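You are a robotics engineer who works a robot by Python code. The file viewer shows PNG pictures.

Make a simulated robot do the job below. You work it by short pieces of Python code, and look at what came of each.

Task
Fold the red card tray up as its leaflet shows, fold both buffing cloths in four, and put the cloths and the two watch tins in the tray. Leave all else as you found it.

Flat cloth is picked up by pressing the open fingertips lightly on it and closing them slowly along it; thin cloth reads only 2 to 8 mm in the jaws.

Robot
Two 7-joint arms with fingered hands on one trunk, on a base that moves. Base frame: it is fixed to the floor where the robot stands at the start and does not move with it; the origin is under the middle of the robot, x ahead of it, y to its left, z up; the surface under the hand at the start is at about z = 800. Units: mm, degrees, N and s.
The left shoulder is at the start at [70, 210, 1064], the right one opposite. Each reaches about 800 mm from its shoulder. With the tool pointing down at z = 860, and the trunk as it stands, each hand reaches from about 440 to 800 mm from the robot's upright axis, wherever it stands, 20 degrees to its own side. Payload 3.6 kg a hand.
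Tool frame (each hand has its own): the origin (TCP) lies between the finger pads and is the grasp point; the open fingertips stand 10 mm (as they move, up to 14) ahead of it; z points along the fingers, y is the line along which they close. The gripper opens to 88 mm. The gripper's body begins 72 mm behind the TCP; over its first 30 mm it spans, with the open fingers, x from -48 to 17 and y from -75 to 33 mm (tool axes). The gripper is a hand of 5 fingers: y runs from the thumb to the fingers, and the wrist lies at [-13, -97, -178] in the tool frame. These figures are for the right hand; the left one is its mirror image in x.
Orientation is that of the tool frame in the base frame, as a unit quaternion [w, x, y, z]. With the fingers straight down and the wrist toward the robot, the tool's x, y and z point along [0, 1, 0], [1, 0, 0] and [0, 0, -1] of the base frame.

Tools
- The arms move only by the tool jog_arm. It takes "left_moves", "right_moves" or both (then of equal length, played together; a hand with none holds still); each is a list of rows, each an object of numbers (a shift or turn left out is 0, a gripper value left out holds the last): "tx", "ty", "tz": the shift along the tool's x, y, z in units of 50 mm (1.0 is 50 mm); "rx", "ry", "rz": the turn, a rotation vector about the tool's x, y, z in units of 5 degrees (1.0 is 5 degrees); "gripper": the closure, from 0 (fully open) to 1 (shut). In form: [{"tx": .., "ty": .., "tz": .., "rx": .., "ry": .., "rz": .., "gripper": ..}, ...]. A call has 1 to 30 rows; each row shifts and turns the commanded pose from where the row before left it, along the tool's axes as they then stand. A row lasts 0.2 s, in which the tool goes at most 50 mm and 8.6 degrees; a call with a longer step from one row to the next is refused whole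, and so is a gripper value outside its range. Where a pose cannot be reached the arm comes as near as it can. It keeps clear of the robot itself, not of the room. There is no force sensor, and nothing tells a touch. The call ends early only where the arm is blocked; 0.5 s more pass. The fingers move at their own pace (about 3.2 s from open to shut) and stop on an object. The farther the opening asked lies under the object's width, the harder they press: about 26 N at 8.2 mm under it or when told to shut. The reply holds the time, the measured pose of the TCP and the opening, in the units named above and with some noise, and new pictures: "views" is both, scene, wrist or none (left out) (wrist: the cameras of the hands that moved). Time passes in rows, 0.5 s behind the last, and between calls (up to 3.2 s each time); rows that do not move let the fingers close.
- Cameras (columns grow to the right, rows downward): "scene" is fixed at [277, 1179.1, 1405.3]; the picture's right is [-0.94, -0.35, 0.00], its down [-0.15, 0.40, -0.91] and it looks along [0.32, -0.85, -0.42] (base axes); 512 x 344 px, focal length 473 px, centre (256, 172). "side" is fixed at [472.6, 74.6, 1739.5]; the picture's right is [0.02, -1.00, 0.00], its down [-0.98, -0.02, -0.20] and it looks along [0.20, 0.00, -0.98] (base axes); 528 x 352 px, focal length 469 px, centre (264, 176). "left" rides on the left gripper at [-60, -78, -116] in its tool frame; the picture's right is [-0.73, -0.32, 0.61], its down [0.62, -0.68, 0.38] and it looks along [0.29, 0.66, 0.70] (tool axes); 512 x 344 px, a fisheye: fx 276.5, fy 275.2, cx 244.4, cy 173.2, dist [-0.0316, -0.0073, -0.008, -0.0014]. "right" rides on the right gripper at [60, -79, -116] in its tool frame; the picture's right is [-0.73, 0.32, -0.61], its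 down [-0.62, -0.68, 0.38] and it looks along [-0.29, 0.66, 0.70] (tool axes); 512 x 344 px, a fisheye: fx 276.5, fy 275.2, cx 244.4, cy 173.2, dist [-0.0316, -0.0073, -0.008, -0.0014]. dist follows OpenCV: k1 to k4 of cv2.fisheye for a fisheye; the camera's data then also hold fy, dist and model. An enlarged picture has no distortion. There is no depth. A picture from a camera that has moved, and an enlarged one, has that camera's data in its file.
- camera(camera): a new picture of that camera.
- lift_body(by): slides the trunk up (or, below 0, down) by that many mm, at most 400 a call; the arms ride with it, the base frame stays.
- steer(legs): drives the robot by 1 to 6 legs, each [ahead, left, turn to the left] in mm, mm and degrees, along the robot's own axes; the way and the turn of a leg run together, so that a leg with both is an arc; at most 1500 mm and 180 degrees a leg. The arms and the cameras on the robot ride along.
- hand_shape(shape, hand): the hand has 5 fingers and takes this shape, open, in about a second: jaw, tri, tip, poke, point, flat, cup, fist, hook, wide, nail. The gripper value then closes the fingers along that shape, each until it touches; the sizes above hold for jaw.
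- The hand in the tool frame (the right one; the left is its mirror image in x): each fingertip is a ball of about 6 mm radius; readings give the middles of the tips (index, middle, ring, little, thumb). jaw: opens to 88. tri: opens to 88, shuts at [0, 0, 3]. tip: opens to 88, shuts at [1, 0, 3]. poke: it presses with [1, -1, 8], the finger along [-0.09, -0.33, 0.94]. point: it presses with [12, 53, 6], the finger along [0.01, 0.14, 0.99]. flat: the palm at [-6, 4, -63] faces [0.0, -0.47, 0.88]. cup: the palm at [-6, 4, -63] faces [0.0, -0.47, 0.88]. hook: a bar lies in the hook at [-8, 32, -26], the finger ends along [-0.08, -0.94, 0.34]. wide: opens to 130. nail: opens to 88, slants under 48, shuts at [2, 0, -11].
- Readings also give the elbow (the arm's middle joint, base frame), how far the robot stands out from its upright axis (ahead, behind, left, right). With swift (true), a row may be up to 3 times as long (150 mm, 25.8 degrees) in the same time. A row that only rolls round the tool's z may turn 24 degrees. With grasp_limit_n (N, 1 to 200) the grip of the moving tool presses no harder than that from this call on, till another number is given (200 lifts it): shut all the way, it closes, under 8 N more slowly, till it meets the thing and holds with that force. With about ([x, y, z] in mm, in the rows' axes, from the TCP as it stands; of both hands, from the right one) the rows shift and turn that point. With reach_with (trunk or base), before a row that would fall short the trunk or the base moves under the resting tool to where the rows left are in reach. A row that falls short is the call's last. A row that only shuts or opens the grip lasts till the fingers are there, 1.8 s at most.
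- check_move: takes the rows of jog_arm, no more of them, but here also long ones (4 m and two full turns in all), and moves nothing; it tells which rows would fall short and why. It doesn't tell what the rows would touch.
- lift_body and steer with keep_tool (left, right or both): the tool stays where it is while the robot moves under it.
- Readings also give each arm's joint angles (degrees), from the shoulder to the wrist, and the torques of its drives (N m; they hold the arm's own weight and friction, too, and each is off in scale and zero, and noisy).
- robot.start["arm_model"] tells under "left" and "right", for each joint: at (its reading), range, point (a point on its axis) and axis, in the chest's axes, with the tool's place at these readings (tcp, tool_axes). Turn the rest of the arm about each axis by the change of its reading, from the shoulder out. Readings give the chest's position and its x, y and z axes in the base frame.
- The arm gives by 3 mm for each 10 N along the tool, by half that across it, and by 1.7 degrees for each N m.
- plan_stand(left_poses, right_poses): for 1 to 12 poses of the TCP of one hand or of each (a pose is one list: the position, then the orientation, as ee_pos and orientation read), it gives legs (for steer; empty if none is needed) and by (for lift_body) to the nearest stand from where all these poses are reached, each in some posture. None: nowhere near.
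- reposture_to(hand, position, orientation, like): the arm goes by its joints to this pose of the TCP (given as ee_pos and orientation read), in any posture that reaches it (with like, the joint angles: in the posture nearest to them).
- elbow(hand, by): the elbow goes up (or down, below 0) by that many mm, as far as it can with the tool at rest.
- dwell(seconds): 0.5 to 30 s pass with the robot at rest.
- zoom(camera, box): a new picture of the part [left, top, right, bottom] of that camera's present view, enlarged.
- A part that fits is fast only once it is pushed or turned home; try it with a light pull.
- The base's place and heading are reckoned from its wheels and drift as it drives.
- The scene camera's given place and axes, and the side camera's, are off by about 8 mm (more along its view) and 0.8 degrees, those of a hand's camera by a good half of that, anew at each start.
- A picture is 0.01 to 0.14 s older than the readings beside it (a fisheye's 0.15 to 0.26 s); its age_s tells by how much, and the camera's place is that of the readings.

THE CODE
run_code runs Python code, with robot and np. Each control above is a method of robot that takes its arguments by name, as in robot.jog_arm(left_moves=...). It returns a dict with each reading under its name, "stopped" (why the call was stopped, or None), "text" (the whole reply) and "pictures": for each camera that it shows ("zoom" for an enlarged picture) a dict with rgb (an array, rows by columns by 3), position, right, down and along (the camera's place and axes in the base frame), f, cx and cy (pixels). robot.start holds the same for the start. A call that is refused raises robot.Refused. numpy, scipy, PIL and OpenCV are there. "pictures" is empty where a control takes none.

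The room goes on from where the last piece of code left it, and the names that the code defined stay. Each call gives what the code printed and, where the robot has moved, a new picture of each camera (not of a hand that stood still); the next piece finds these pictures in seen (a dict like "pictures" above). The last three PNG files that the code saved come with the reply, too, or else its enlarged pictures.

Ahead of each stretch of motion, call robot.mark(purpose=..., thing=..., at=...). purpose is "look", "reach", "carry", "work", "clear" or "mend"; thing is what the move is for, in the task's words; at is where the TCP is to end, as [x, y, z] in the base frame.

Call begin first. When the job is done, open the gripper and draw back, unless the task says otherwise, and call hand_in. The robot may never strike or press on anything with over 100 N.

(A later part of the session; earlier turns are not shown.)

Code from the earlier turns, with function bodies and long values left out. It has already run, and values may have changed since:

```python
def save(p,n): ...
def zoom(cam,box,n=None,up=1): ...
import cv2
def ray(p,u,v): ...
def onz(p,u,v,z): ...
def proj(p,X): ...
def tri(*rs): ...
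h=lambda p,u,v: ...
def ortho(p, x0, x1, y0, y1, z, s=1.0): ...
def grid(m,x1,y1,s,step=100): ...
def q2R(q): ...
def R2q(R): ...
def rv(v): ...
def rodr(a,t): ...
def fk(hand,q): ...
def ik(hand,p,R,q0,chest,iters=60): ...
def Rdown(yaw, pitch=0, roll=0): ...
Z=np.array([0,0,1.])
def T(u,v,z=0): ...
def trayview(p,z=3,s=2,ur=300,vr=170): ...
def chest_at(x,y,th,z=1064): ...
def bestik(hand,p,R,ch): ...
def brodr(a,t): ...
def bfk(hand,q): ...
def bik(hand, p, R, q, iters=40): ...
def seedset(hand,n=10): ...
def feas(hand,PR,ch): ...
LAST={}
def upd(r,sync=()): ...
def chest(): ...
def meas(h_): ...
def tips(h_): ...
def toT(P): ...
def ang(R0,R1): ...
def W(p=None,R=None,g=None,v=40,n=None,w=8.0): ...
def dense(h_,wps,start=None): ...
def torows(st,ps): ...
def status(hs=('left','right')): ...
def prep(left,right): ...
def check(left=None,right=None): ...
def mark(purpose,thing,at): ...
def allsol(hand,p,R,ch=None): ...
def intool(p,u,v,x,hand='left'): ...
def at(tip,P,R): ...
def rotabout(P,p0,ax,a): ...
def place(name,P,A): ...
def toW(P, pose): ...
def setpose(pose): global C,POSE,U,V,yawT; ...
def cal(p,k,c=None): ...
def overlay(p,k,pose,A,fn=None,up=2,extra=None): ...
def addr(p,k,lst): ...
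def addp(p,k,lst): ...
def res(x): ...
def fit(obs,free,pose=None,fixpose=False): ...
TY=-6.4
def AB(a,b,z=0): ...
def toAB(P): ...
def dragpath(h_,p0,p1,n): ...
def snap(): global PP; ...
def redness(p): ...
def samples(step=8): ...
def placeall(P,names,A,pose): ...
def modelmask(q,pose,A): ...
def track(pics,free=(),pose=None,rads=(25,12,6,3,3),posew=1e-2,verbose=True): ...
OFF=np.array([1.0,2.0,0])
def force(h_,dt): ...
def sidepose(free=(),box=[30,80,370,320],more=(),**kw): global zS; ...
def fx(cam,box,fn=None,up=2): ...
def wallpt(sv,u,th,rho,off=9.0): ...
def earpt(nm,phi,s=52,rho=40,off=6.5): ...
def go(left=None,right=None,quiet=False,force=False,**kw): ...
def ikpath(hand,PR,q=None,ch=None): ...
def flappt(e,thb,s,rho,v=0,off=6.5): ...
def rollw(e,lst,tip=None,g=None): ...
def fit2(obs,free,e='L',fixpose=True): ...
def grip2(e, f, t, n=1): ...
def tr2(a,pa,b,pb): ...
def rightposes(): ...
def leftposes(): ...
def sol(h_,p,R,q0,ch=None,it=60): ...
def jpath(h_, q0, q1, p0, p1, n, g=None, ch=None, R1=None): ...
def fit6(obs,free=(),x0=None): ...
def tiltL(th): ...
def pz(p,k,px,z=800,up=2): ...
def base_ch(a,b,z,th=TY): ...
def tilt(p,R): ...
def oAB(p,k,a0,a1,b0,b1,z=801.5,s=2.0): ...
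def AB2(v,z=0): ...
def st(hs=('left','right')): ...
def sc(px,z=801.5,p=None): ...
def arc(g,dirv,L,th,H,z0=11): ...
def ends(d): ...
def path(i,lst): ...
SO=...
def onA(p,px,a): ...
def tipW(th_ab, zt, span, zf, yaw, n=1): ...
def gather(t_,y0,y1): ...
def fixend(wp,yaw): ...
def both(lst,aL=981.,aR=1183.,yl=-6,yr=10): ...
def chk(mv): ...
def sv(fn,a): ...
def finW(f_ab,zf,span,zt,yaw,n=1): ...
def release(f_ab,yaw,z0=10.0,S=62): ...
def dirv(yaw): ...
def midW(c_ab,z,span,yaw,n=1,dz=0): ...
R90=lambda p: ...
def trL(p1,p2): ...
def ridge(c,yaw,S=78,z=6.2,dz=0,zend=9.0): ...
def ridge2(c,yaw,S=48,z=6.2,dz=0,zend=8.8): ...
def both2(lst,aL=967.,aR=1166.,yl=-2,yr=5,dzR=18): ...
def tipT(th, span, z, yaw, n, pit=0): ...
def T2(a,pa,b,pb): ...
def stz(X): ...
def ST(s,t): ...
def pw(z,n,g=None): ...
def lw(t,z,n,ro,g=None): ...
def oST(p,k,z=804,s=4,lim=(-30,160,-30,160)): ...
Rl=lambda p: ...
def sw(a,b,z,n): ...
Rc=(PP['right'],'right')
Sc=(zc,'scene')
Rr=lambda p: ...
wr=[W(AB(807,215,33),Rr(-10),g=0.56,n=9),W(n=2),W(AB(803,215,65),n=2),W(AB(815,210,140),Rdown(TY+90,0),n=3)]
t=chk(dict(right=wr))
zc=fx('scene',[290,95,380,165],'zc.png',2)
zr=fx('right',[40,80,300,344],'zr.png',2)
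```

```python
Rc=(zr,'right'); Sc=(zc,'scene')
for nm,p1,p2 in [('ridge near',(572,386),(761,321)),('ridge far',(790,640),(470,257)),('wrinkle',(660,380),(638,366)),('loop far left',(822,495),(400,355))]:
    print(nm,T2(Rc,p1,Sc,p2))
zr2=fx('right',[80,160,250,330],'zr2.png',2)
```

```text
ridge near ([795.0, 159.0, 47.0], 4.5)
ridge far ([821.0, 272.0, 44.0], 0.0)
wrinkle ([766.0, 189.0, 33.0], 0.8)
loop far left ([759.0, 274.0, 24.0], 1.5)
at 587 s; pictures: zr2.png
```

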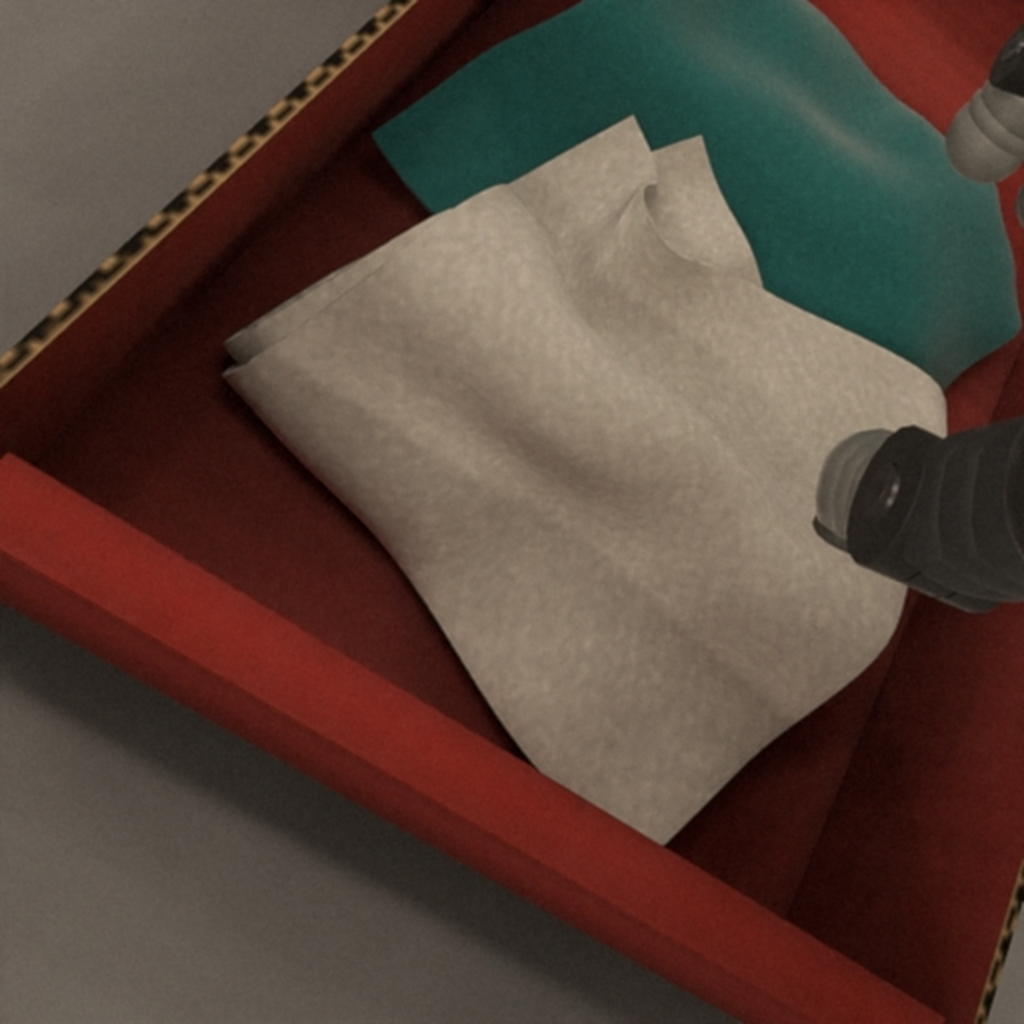

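```python
Rs=Rdown(TY+84,-36); idx=np.array([5,9.5,3.])
def sw(a,b,z,n,g=None): return W(at(idx,AB(a,b,z+0.8),Rs),Rs,g=g,n=n)
wr=[sw(808,184,62,6,0.92),sw(812,184,30,3),sw(817,184,13.0,3),sw(837,184,13.0,4),W(n=1),sw(835,184,50,2),W(AB(830,205,140),Rdown(TY+85,0),g=0.6,n=5)]
t=chk(dict(right=wr)); print(t)
P=wr[3]['p']; print([toAB(P+Rs@np.array(v)).round(0).tolist() for v in [(0,-16,3),(0,-44,-45),(0,-57,-60),(0,-75,-72),(60,-79,-116),(-13,-97,-178),(20,30,-60)]])
```

```text
24 rows: right hand would fall short: row 5, 6, 7, 8, 9, 11, 12 (row 5: joint 2 at its end (1 is at the shoulder); short by 9.0 mm and 4.0 degrees; another pos
[[858.0, 187.0, 29.0], [853.0, 187.0, 84.0], [854.0, 187.0, 104.0], [862.0, 186.0, 124.0], [833.0, 129.0, 162.0], [819.0, 204.0, 223.0], [782.0, 175.0, 53.0]]
at 587 s; pictures: scene, side
```

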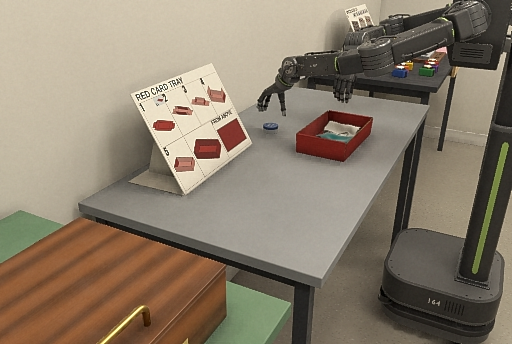

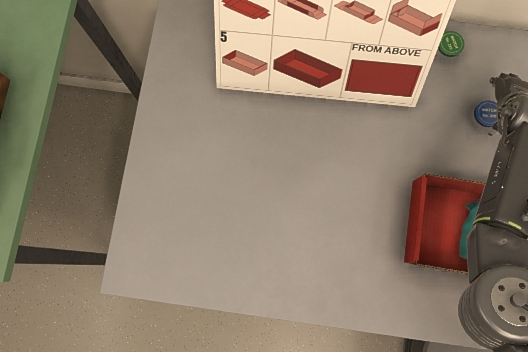

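```python
Rs=Rdown(TY+86,-21)
wr=[sw(808,186,62,6,0.92),sw(811,186,30,3),sw(815,186,12.8,3),sw(833,186,12.8,4),W(n=1),sw(830,186,52,2),W(AB(825,208,135),Rdown(TY+88,0),n=4)]
t=chk(dict(right=wr)); print(t)
P=wr[3]['p']; print([toAB(P+Rs@np.array(v)).round(0).tolist() for v in [(0,-16,3),(0,-30,-20),(0,-44,-45),(0,-57,-60)]])
if 'every row' in t:
    mark('work','cream buffing cloth',wr[3]['p'])
    go(right=wr,quiet=True); st(('right',))
    snap()
    zc=fx('scene',[290,95,380,165],'zc.png',2)
    zr=fx('right',[60,130,280,344],'zr.png',2)
    sv('o.png',oAB(PP['right'],'right',650,890,110,320,818,4))
```

```text
23 rows: every row is in reach
[[857.0, 189.0, 23.0], [862.0, 189.0, 49.0], [866.0, 189.0, 78.0], [873.0, 188.0, 96.0]]
right AB [824.5 209.5 134.4] dev [ 1.6  0.3 -0.6] w 5.9 tips [[815.5, 204.7, 130.3], [815.6, 218.7, 132.5], [815.9, 232.5, 133.6], [835.0, 208.2, 131.5]]
at 592 s; pictures: scene, right, side, zc.png, zr.png, o.png
```

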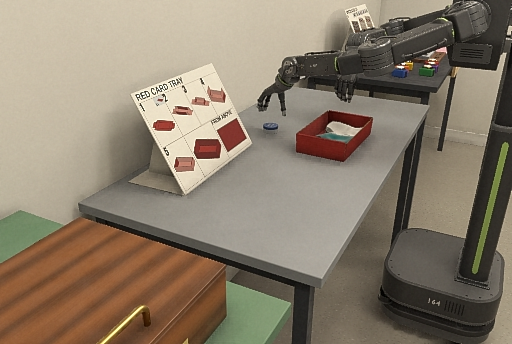

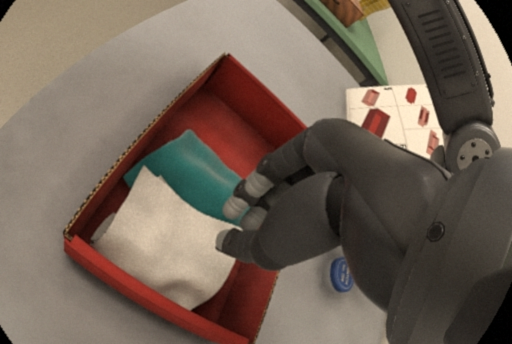

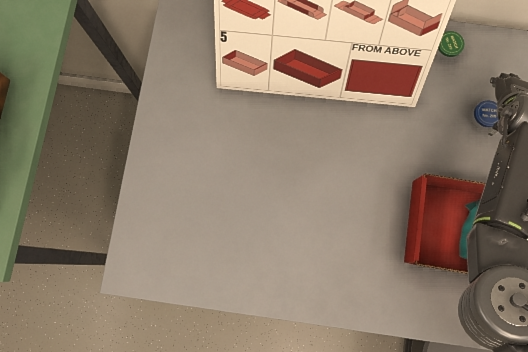

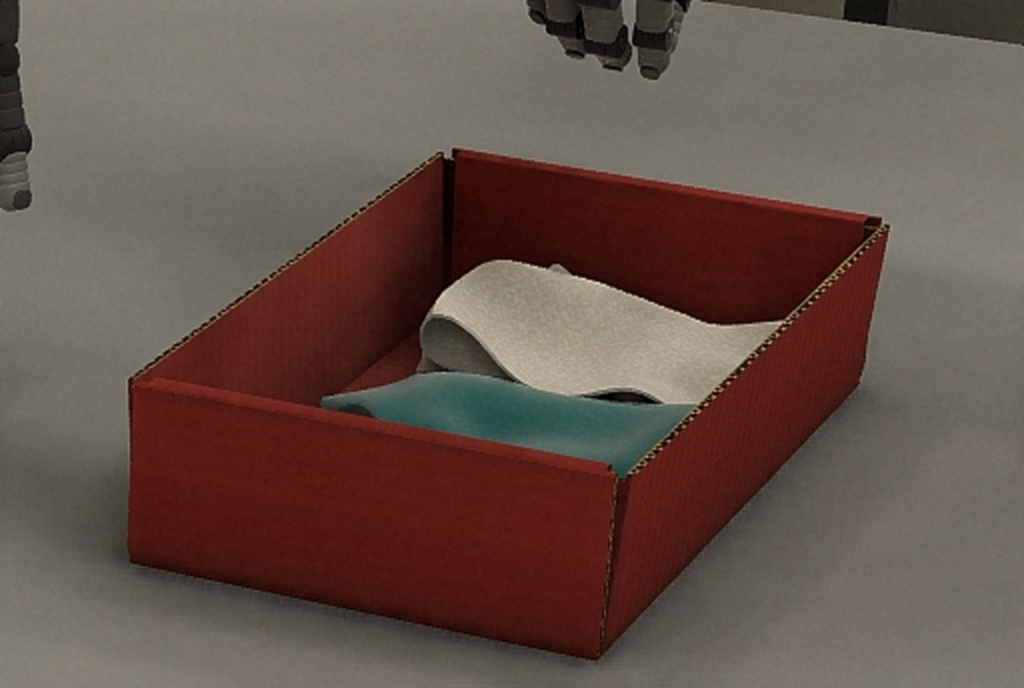

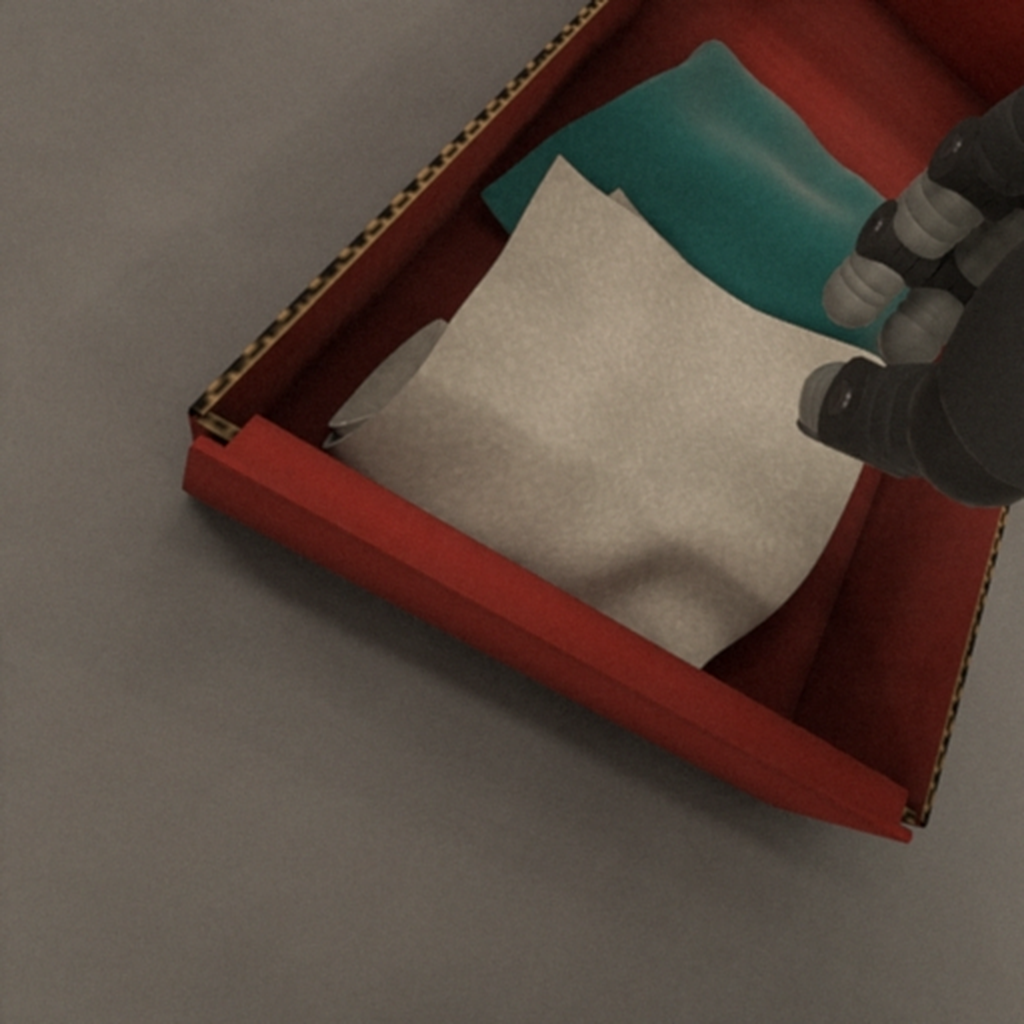

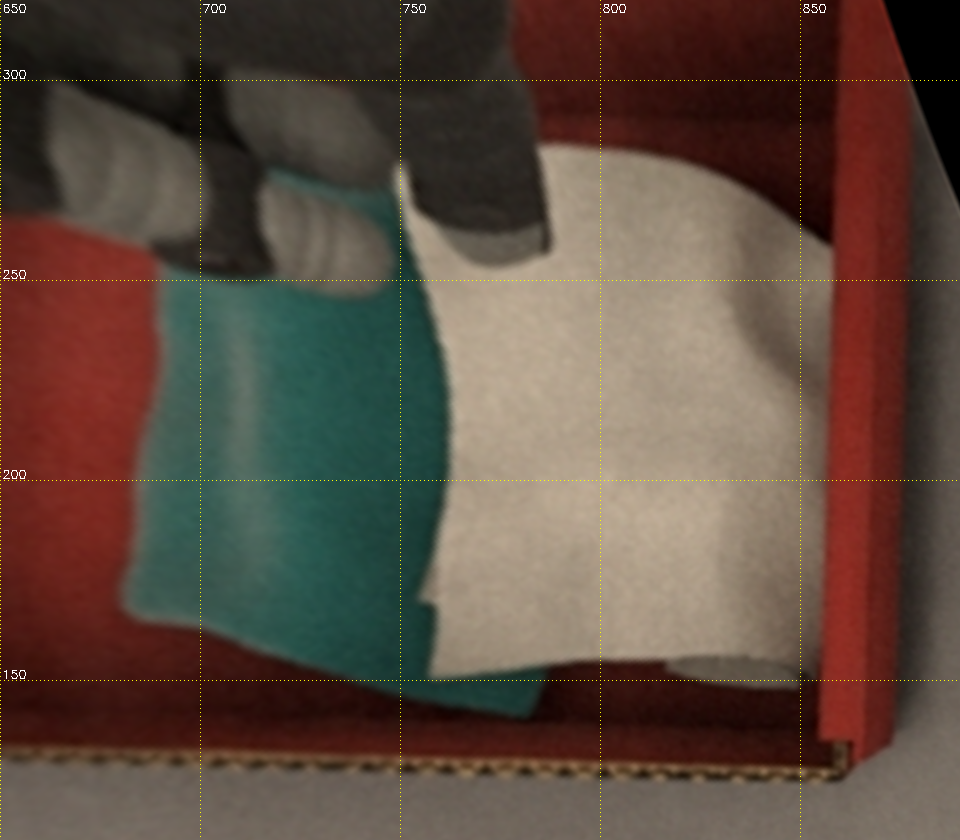

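```python
Rc=(zr,'right'); Sc=(zc,'scene')
print(T2(Rc,(805,580),Sc,(505,260)),T2(Rc,(884,362),Sc,(432,316)))
for a_ in (810,830): print(onA(zc,(505,260),a_),onA(zc,(700,322),a_),onA(zc,(780,321),a_))
print(onA(zc,(432,316),765),onA(zc,(440,373),720),onA(zc,(322,398),690))
z3=fx('scene',[320,112,368,144],'z3.png',2)
```

```text
([833.0, 264.0, 42.0], 1.6) ([764.0, 266.0, 40.0], 0.2)
[810.  251.7  48.8] [810.  177.3  37.4] [810.  148.4  42.7]
[830.  258.   41.7] [830.  182.6  30.3] [830.  153.4  35.6]
[765.  263.1  39.2] [720.  243.8  35.4] [690.  276.1  30.2]
at 592 s; pictures: z3.png
```

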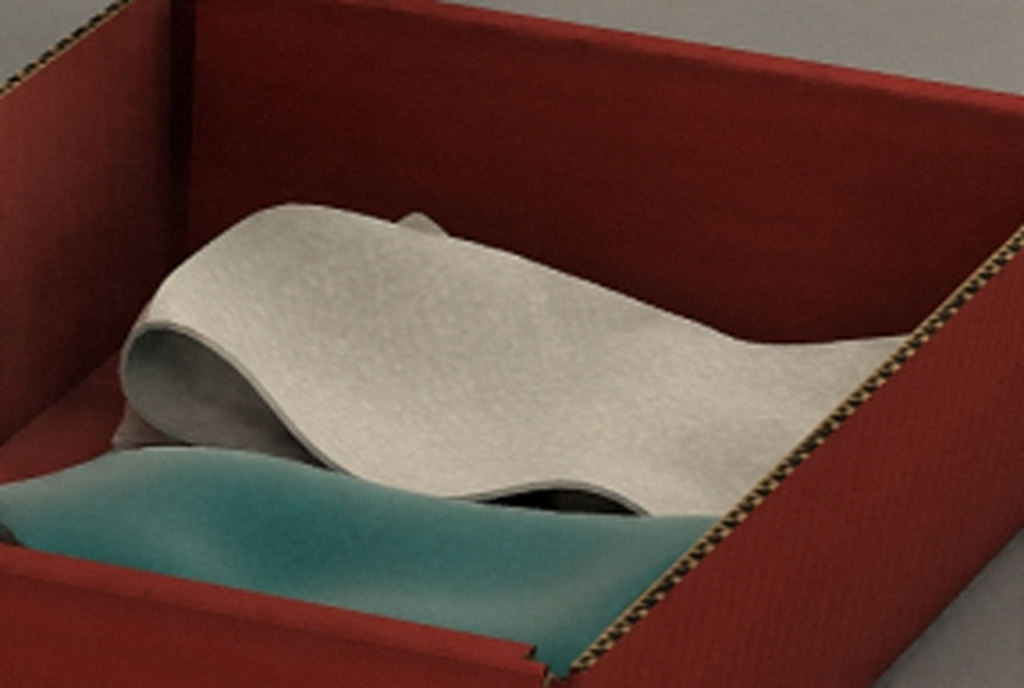

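```python
st()
PP=snap()
print(PP.keys())
```

```text
left AB [719.8 450.   83.2] dev [ 0.1  0.2 -1.8] w 79.0 tips [[736.1, 493.4, 79.8], [723.1, 495.8, 79.5], [708.5, 500.5, 83.2], [707.9, 404.6, 81.9]]
right AB [824.5 209.5 134.4] dev [ 1.6  0.3 -0.6] w 5.9 tips [[815.5, 204.7, 130.3], [815.6, 218.7, 132.5], [815.9, 232.5, 133.6], [835.0, 208.2, 131.5]]
dict_keys(['left', 'right', 'side', 'scene'])
at 592 s; pictures: none, as the robot has not moved
```

```python
a=np.hstack([cv2.resize(PP['side']['rgb'],(1056,704)),cv2.resize(PP['scene']['rgb'],(1024,704))])
sv('a.png',a)
b=np.hstack([cv2.resize(PP['left']['rgb'],(1024,688)),cv2.resize(PP['right']['rgb'],(1024,688))])
sv('b.png',b)
print(OFF,SO)
for P in (AB(726,467,27),AB(638,608,27),AB(640,216,0)):
    print([proj(cal(PP[k],k),P[None])[0].round(0) for k in ('side','scene','left')])
print(LAST['text'])
```

```text
[1. 2. 0.] [-0.5 -3.4]
[array([491., 111.]), array([270., 125.]), array([281., 223.])]
[array([452.,  43.]), array([225., 126.]), array([159., 204.])]
[array([436., 228.]), array([327., 152.]), array([387., 459.])]
clock: 591.9
left_ee_pos: [788.0, -370.5, 883.2]
left_orientation: [0.001, 0.827, 0.563, -0.003]
left_grip_width: 79.0
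left_shape: jaw
left_fingertips: [[-4.4, 46.1, 3.3], [8.8, 45.0, 3.6], [24.1, 45.8, -0.2], [36.2, 43.9, -13.6], [-0.3, -47.0, 1.4]]
left_joint angles: [65.2, 48.8, -77.2, 67.7, 74.0, -41.3, 5.6]
left_joint torques: [14.47, 3.95, 5.78, 0.55, -0.04, 0.52, 0.1]
left_elbow: [431.0, -228.0, 1129.0]
right_ee_pos: [537.3, -447.7, 934.4]
right_orientation: [0.002, 0.073, 0.997, -0.001]
right_grip_width: 5.9
right_shape: jaw
right_fingertips: [[5.1, 8.8, 4.1], [-8.9, 9.2, 1.9], [-22.7, 9.4, 0.9], [-35.8, 10.9, -10.7], [1.0, -10.6, 2.9]]
right_joint angles: [69.8, -2.4, -86.1, 83.0, 72.1, -55.2, -5.1]
right_joint torques: [14.43, -1.56, 5.93, 0.22, 0.1, 0.79, 0.31]
right_elbow: [441.0, -825.0, 1114.0]
right joints allow a turn about the tool's z of: [90.0, -60.0]
trunk travel left (down, up): [-753.0, 187.0]
robot x, y, heading: [102.5, -611.0, -6.7]
stands out: [710.0, 270.0, 490.0, 270.0]
chest position: [110.9, -613.4, 1217.3]
chest axes: [[0.9929, -0.1192, -0.0033], [0.1192, 0.9929, -0.0015], [0.0035, 0.0011, 1.0]]
at 592 s; pictures: none, as the robot has not moved
```

View a.png

```text
The path a.png is not an absolute path, it should start with `/`. Maybe you meant /a.png?
```

```python
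import os; print(os.getcwd())
sv('a.png',a); sv('b.png',b)
```

```text
/workdir/runs/start0
at 592 s; pictures: none, as the robot has not moved
```

View /workdir/runs/start0/a.png

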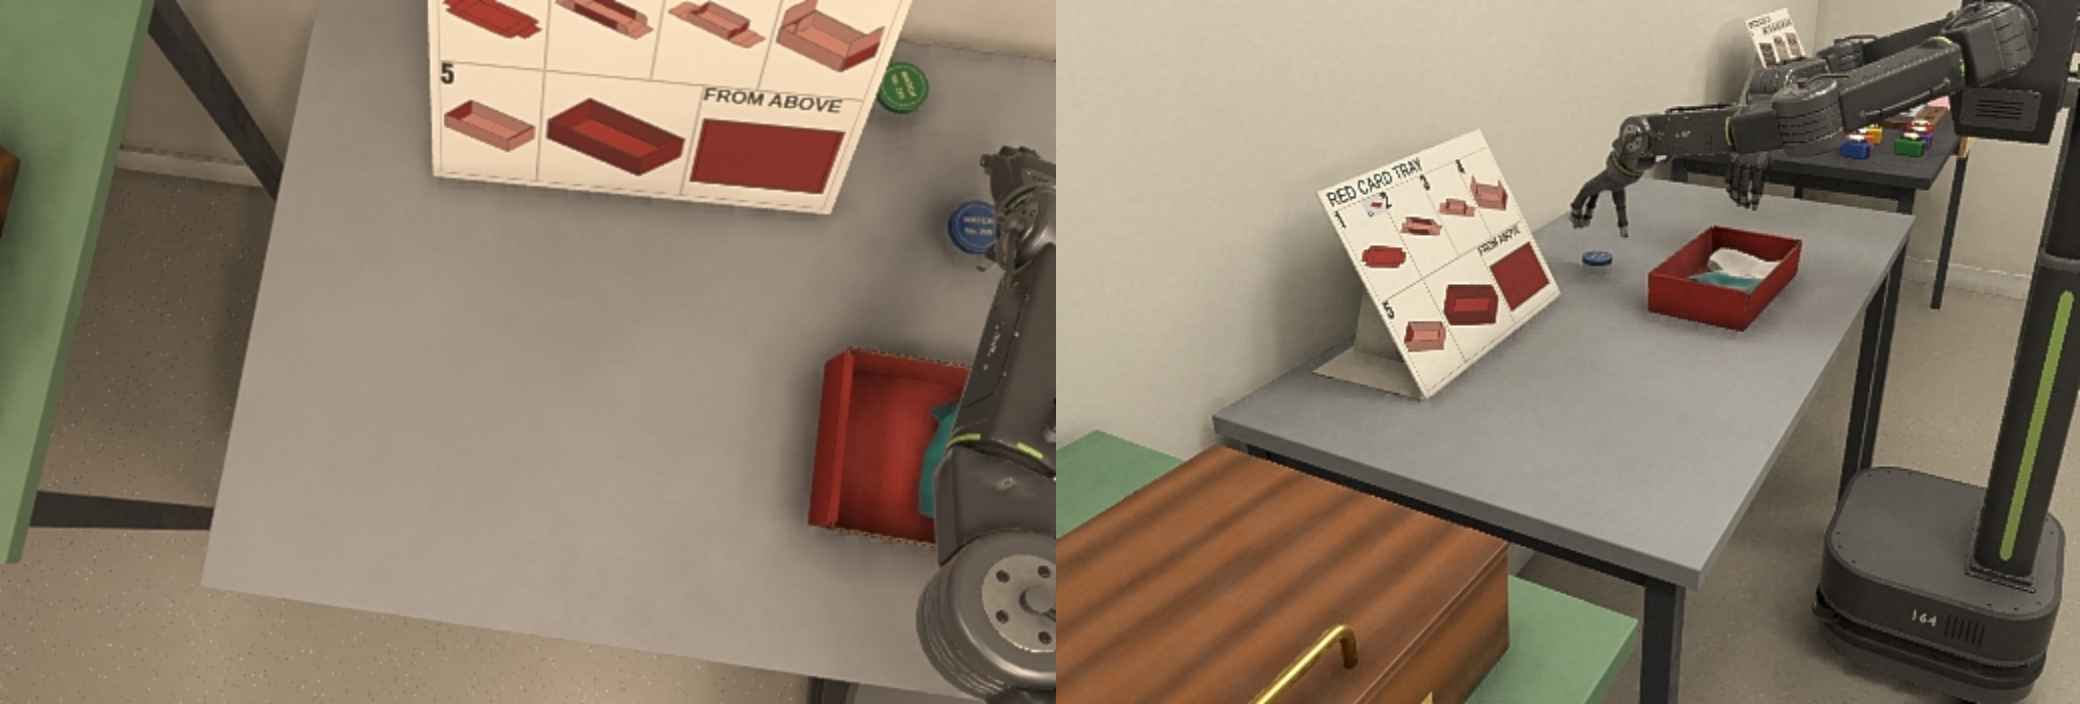

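View /workdir/runs/start0/b.png

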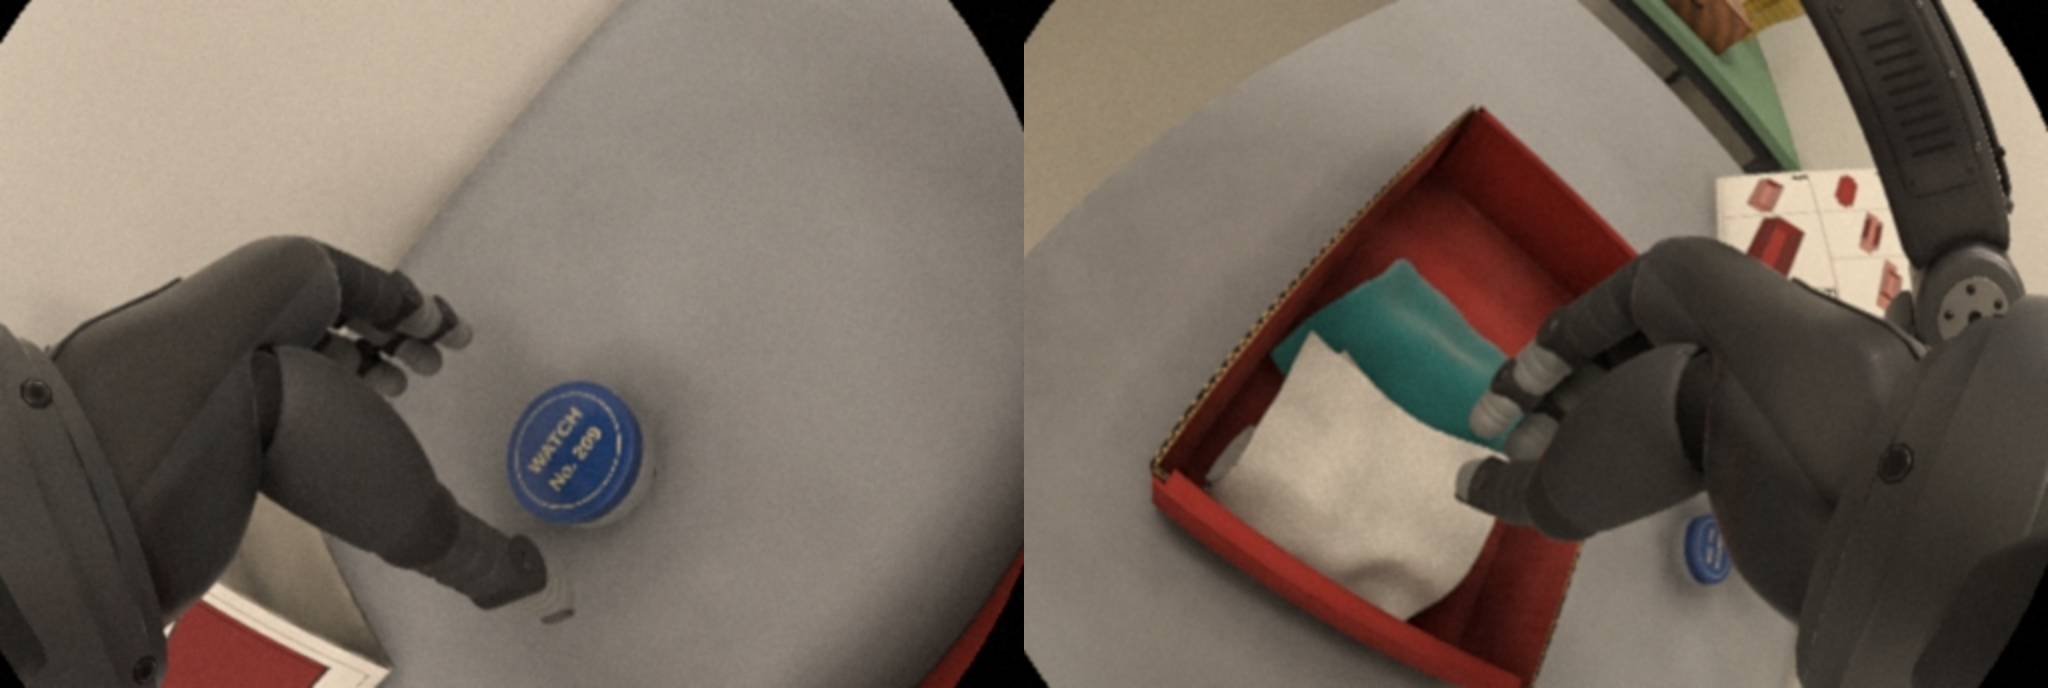

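```python
zl=zoom('left',[225,160,355,290],'zl.png',1)
zs=fx('side',[420,10,528,140],'zs.png',1)
o1=oAB(PP['left'],'left',660,790,410,530,827,5)
o2=oAB(zs,'side',560,790,410,680,827,3)
o3=oAB(PP['right'],'right',560,900,100,330,803,3)
sv('o1.png',o1);sv('o2.png',o2);sv('o3.png',o3)
print(zl['rgb'].shape,zs['rgb'].shape)
```

```text
(512, 512, 3) (352, 528, 3)
at 592 s; pictures: o1.png, o2.png, o3.png
```

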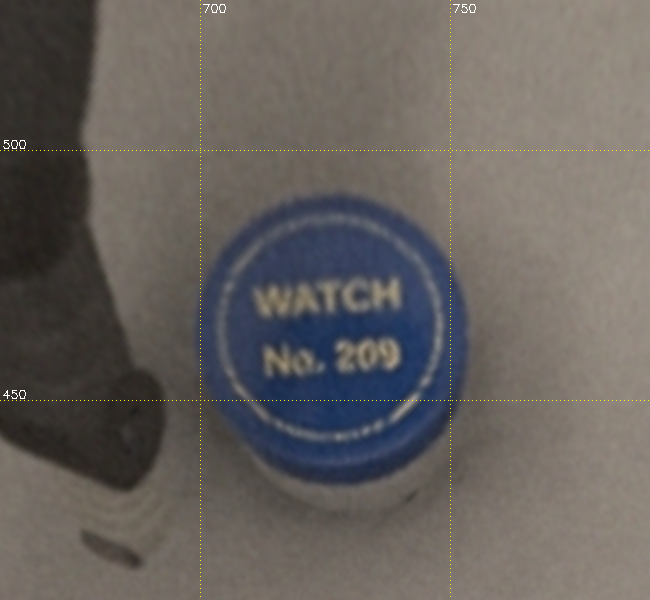

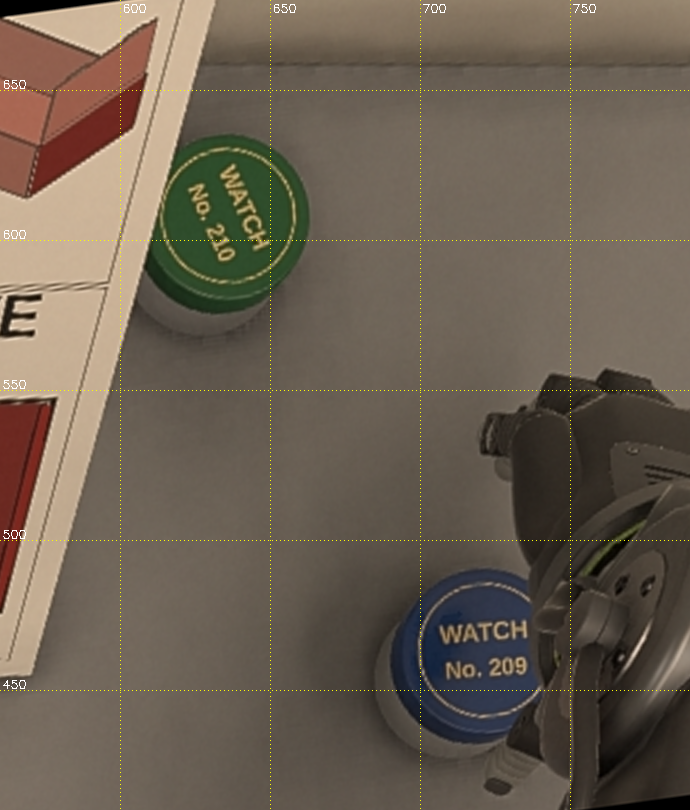

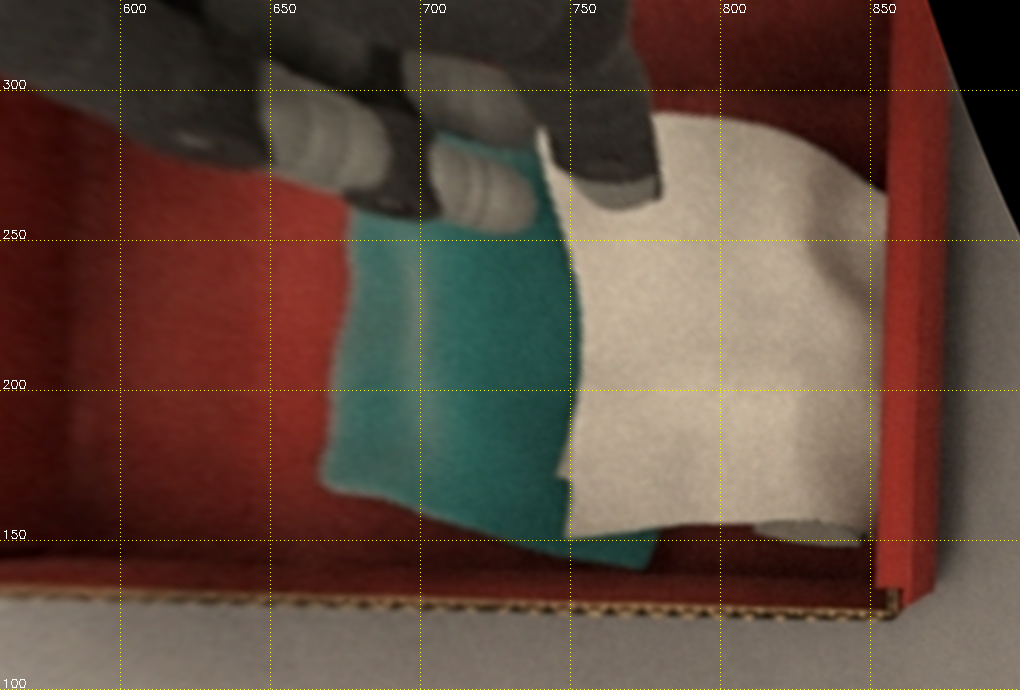

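```python
import time
t0=time.time()
ch0=(np.array(LAST['chest position']),np.array(LAST['chest axes']).T)
PRb=[(AB(726,465,14),Rdown(TY-15)),(AB(726,465,110),Rdown(TY-20)),(AB(640,183,110),Rdown(TY-45)),(AB(640,183,17),Rdown(TY-45)),(AB(648,243,17),Rdown(TY-88))]
m,q,el=feas('left',PRb,ch0); print(m.round(0)); print(q.round(0)); print(toAB(el).round(0))
for a_ in (700,780,860,940):
  for z_ in (1100,1160,1217):
    ch=base_ch(a_,-170,z_)
    PR=[(AB(640,609,14),Rdown(TY+y_,p_)) for y_ in (-10,15) for p_ in (0,8)]+[(AB(648,243,17),Rdown(TY-88)),(AB(648,243,110),Rdown(TY-88)),(AB(640,183,17),Rdown(TY-45)),(AB(726,465,14),Rdown(TY-15))]
    print(a_,z_,feas('left',PR,ch)[0].round(0))
print(time.time()-t0)
```

```text
[42. 37. 33. 43. 21.]
[[  55.   37.  -63.   50.   71.  -39.   -8.]
 [  86.   45. -110.   62.  102.  -32.   -6.]
 [  74.   97. -100.  111.  113.  -36.  -50.]
 [   1.   86.  -40.  101.  119.  -25.  -63.]
 [  65.   67.  -98.   71.  134.  -60. -106.]]
[[ 667.   96.  277.]
 [ 631.  109.  390.]
 [ 520. -136.  415.]
 [ 523. -102.  378.]
 [ 557.    5.  352.]]
700 1100 [-43. -17. -44. -25.  29.  25.   3.  32.]
700 1160 [-66. -47. -57. -39.  34.  27.   9.  30.]
700 1217 [-74. -64. -77. -58.  36.  30.  17.  27.]
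780 1100 [-28.   9. -27.  -4.  28.  24.   1.  32.]
780 1160 [-58. -27. -47. -22.  33.  26.   7.  25.]
780 1217 [-99. -46. -67. -44.  40.  29.  16.  30.]
860 1100 [-36.   9. -25.  20.  31.  22.   4.  37.]
860 1160 [-53. -37. -43. -18.  36.  28.  10.  28.]
860 1217 [-96. -50. -66. -39.  43.  33.  18.  33.]
940 1100 [-52. -28. -28.   9.  24.  24.  12.  37.]
940 1160 [-80. -65. -53. -23.  30.  20.  18.  34.]
940 1217 [-122.  -73.  -76.  -50.   35.   26.   25.   38.]
0.386796236038208
at 592 s; pictures: none, as the robot has not moved
```

```python
for a_,b_ in ((820,-170),(860,-170),(860,-180),(900,-170)):
  for z_ in (1040,1070,1100):
    ch=base_ch(a_,b_,z_)
    PR=[(AB(640,609,14),Rdown(TY+y_,p_)) for y_ in (5,20) for p_ in (0,5,8)]+[(AB(648,243,17),Rdown(TY-88)),(AB(648,243,110),Rdown(TY-88)),(AB(660,560,110),Rdown(TY+10,5))]
    m,q,el=feas('left',PR,ch)
    print(a_,b_,z_,m.round(0),toAB(el[[4,6]]).round(0).tolist())
print(robot.start['arm_model']['left'])
z=fx('scene',[400,0,512,200],'z.png',2)
```

```text
820 -170 1040 [-13.  24.  32. -17.  13.  27.  26.  23.  25.] [[632.0, 211.0, 214.0], [343.0, 54.0, 248.0]]
820 -170 1070 [-16.  17.  29. -23.  -4.  21.  27.  23.  27.] [[633.0, 209.0, 228.0], [345.0, 57.0, 266.0]]
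820 -170 1100 [-26.  -4.  22. -29. -11.   9.  29.  25.  29.] [[648.0, 205.0, 245.0], [347.0, 61.0, 283.0]]
860 -170 1040 [-16.  25.  32. -14.  20.  30.  25.  25.  27.] [[638.0, 208.0, 194.0], [370.0, 28.0, 245.0]]
860 -170 1070 [-16.  18.  30. -21.   9.  25.  29.  24.  27.] [[659.0, 209.0, 225.0], [372.0, 32.0, 264.0]]
860 -170 1100 [-26.  -4.  22. -27.  -9.  14.  31.  22.  30.] [[672.0, 207.0, 248.0], [374.0, 36.0, 283.0]]
860 -180 1040 [-28.  -6.  22. -30. -10.  11.  25.  24.  27.] [[669.0, 201.0, 217.0], [373.0, 25.0, 246.0]]
860 -180 1070 [-33. -13.  10. -34. -14.  -5.  28.  22.  29.] [[666.0, 199.0, 227.0], [375.0, 29.0, 265.0]]
860 -180 1100 [-40. -21.  -9. -40. -23. -12.  31.  22.  30.] [[679.0, 197.0, 249.0], [378.0, 33.0, 283.0]]
900 -170 1040 [-15.  21.  31. -16.  19.  30.  21.  22.  29.] [[659.0, 207.0, 195.0], [401.0, 6.0, 243.0]]
900 -170 1070 [-21.  10.  27. -22.   9.  25.  25.  25.  30.] [[679.0, 209.0, 225.0], [403.0, 10.0, 264.0]]
900 -170 1100 [-30.  -8.  18. -28.  -9.  13.  28.  25.  31.] [[690.0, 208.0, 248.0], [405.0, 15.0, 284.0]]
{'at': [-16.52, 113.23, 21.71, 123.09, 82.7, -54.19, 50.42], 'range': [[-66.0, 170.0], [-23.0, 147.0], [-147.0, 147.0], [2.0, 144.0], [-164.0, 164.0], [-81.0, 81.0], [-172.0, 172.0]], 'point': [[67.2, 141.6, 0.4], [67.2, 209.5, 0.5], [77.5, 294.0, 35.4], [130.1, 487.0, 118.7], [219.9, 449.0, 114.7], [371.7, 325.5, 84.3], [405.0, 325.6, 40.5]], 'axis': [[0.0, -1.0, -0.0007], [0.9595, 0.0002, -0.2818], [-0.1112, -0.9186, -0.3792], [0.1143, 0.3672, -0.9231], [-0.7664, 0.6238, 0.1533], [-0.6125, -0.6377, -0.4671], [-0.6055, -0.0014, 0.7959]], 'slides': [False, False, False, False, False, False, False], 'tcp': [469.4, 313.1, -93.1], 'tool_axes': [[-0.0014, 1.0, 0.0007], [1.0, 0.0014, 0.0046], [0.0046, 0.0007, -1.0]]}
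at 592 s; pictures: z.png
```

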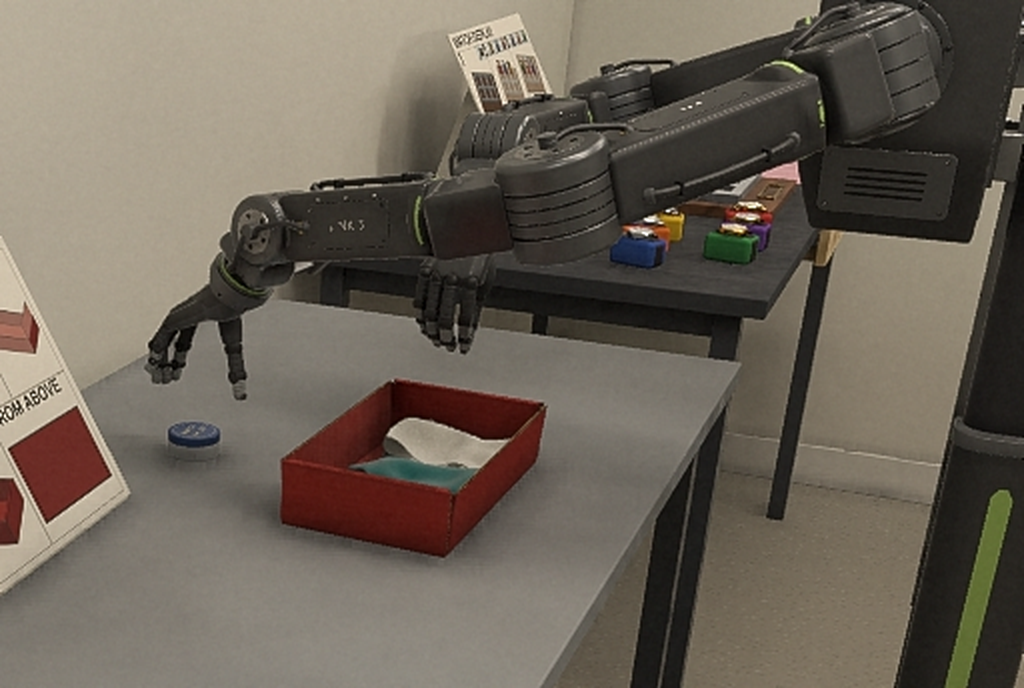

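```python
Rb=Rdown(TY-15)
G=AB(726,464.5,0)-2*Rb[:,0]
mv=dict(left=[W(G+48*Z,Rb,0.1,v=20),W(G+14*Z,Rb,0.14,v=12),W(g=0.14,n=1),W(g=0.55,n=2),W(g=0.55,n=4)],
        right=[W(AB(900,215,190),Rdown(TY+72),0.7,v=40),W(AB(1200,240,310),Rdown(TY+20),0.2,v=42)])
print(chk(mv))
mark('reach','blue watch tin',G+14*Z)
r=go(**mv,grasp_limit_n=15)
st()
```

```text
13 rows: every row is in reach
left p [ 800.8 -380.4  812.2] T [-497.2  238.2   12.2] dev [-0.1 -0.3 -1.8] dang 0.3 w 45.9 q [ 60.  39. -76.  51.  78. -34.  -5.] el [445.0, -272.0, 1093.0]
right p [ 526.2 -823.8 1109.8] T [-961.9    1.4  309.8] dev [ 0.5  0.5 -0.2] dang 0.2 w 72.8 q [103.  62. -88. 134.  74. -72.  55.] el [282.0, -1108.0, 1255.0]
left AB [728.2 463.9  12.2] dev [-0.1 -0.3 -1.8] w 45.9 tips [[741.1, 491.3, 9.6], [728.6, 496.2, 9.7], [712.4, 492.9, 12.4], [720.6, 436.2, 9.5]]
right AB [1199.5  240.4  309.8] dev [ 0.5  0.5 -0.2] w 72.8 tips [[1180.1, 277.3, 305.8], [1194.0, 281.7, 305.7], [1206.4, 287.4, 309.4], [1214.7, 201.3, 306.6]]
at 595 s; pictures: scene, right, left, side
```

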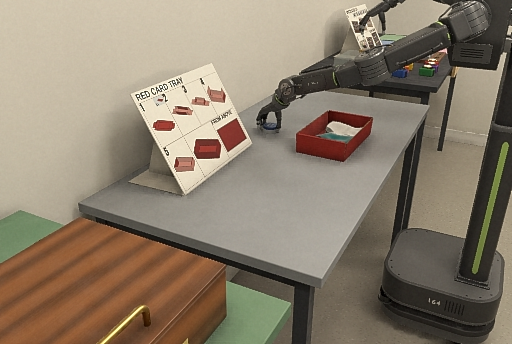

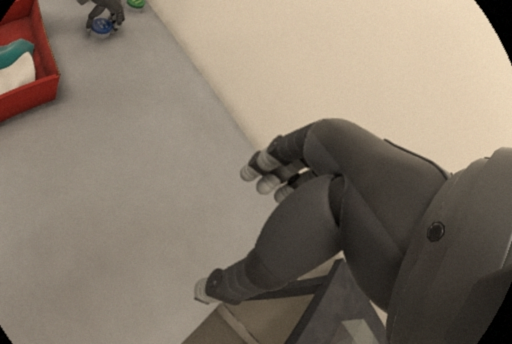

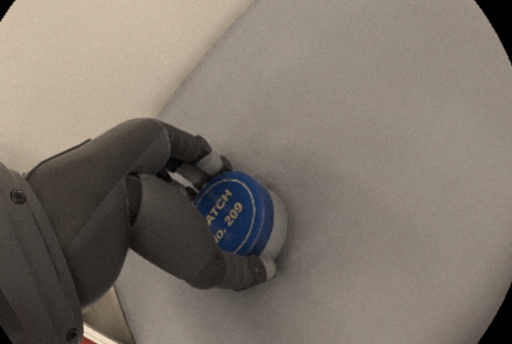

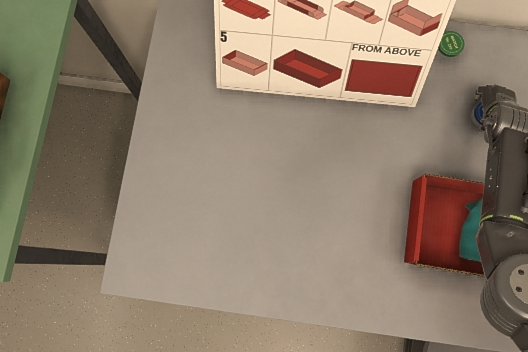

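```python
z1=fx('scene',[240,85,330,145],'z1.png',2)
zl=zoom('left',[160,130,320,300],'zl.png',1.5)
zs=fx('side',[390,160,528,290],None)
o=np.hstack([oAB(zs,'side',560,730,110,320,803,3),oAB(zs,'side',560,730,110,320,866,3)])
sv('o.png',o)
r=robot.camera(camera='left'); print(r.get('left_grip_width'), LAST['left_fingertips'])
```

```text
None [[-5.3, 29.9, 2.6], [8.1, 31.3, 2.4], [22.9, 23.9, -0.3], [36.0, 26.0, -10.5], [0.2, -28.7, 2.8]]
at 595 s; pictures: z1.png, zl.png, o.png
```

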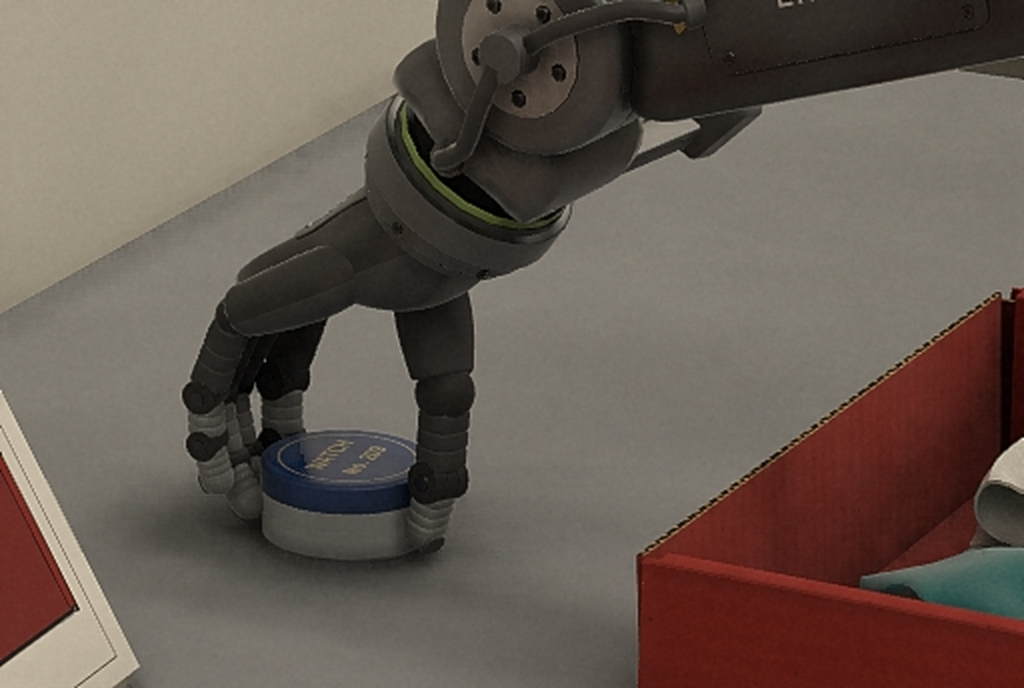

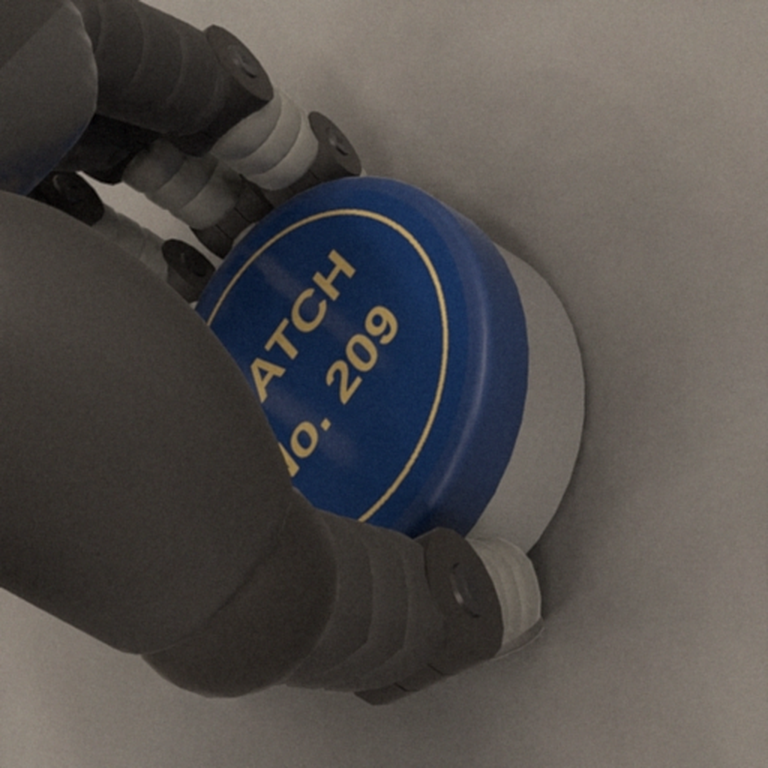

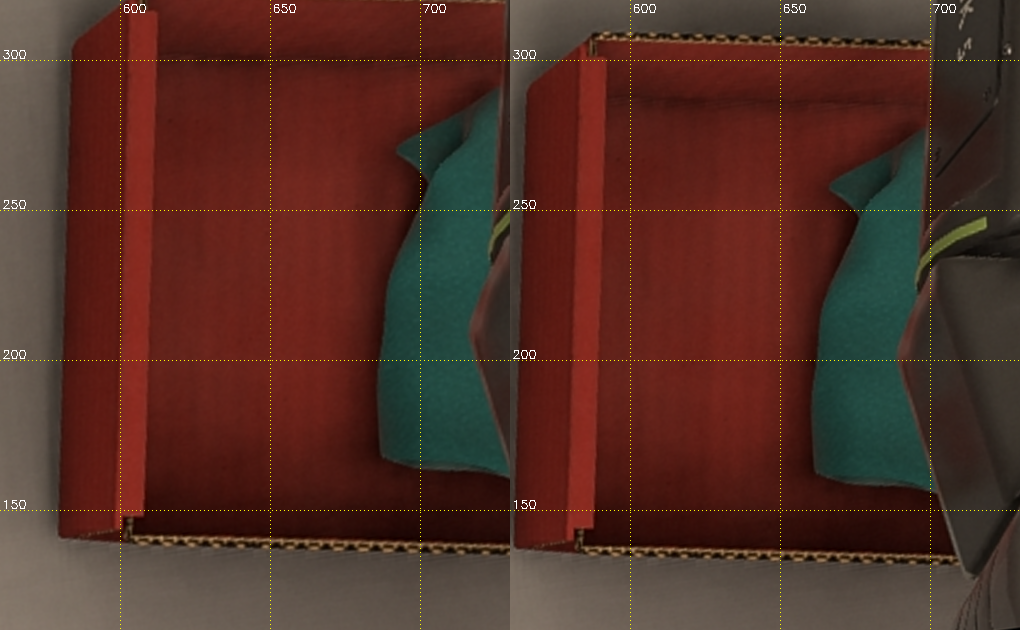

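```python
Rp=Rdown(TY-45)
Pn=AB(640,184,0)-2*Rp[:,0]
mv=dict(left=[W(G+45*Z,Rb,v=15),W(AB(716,425,100),Rdown(TY-20),v=30),W(AB(682,325,114),Rdown(TY-30),v=38),W(AB(649,220,108),Rdown(TY-41),v=38),W(Pn+88*Z,Rp,v=22)])
print(chk(mv))
mark('carry','blue watch tin',Pn+17*Z)
r=go(**mv)
st(['left'])
PP=snap()
o=np.hstack([oAB(PP['left'],'left',560,730,110,320,803,3),oAB(PP['left'],'left',560,730,110,320,866,3)])
sv('o.png',o)
z1=fx('scene',[280,85,380,165],'z1.png',2)
```

```text
14 rows: every row is in reach
left p [ 530.4 -263.3  887.4] T [-403.   -41.    87.4] dev [-0.6 -0.5 -0.6] dang 0.3 w 45.9 q [ 47.  96. -79. 110. 117. -29. -54.] el [241.0, -109.0, 1222.0]
left AB [642.  182.1  87.4] dev [-0.6 -0.5 -0.6] w 45.9 tips [[666.8, 199.6, 84.8], [658.3, 210.0, 85.0], [642.1, 215.4, 87.4], [621.6, 161.9, 84.6]]
at 599 s; pictures: scene, left, side, o.png, z1.png
```

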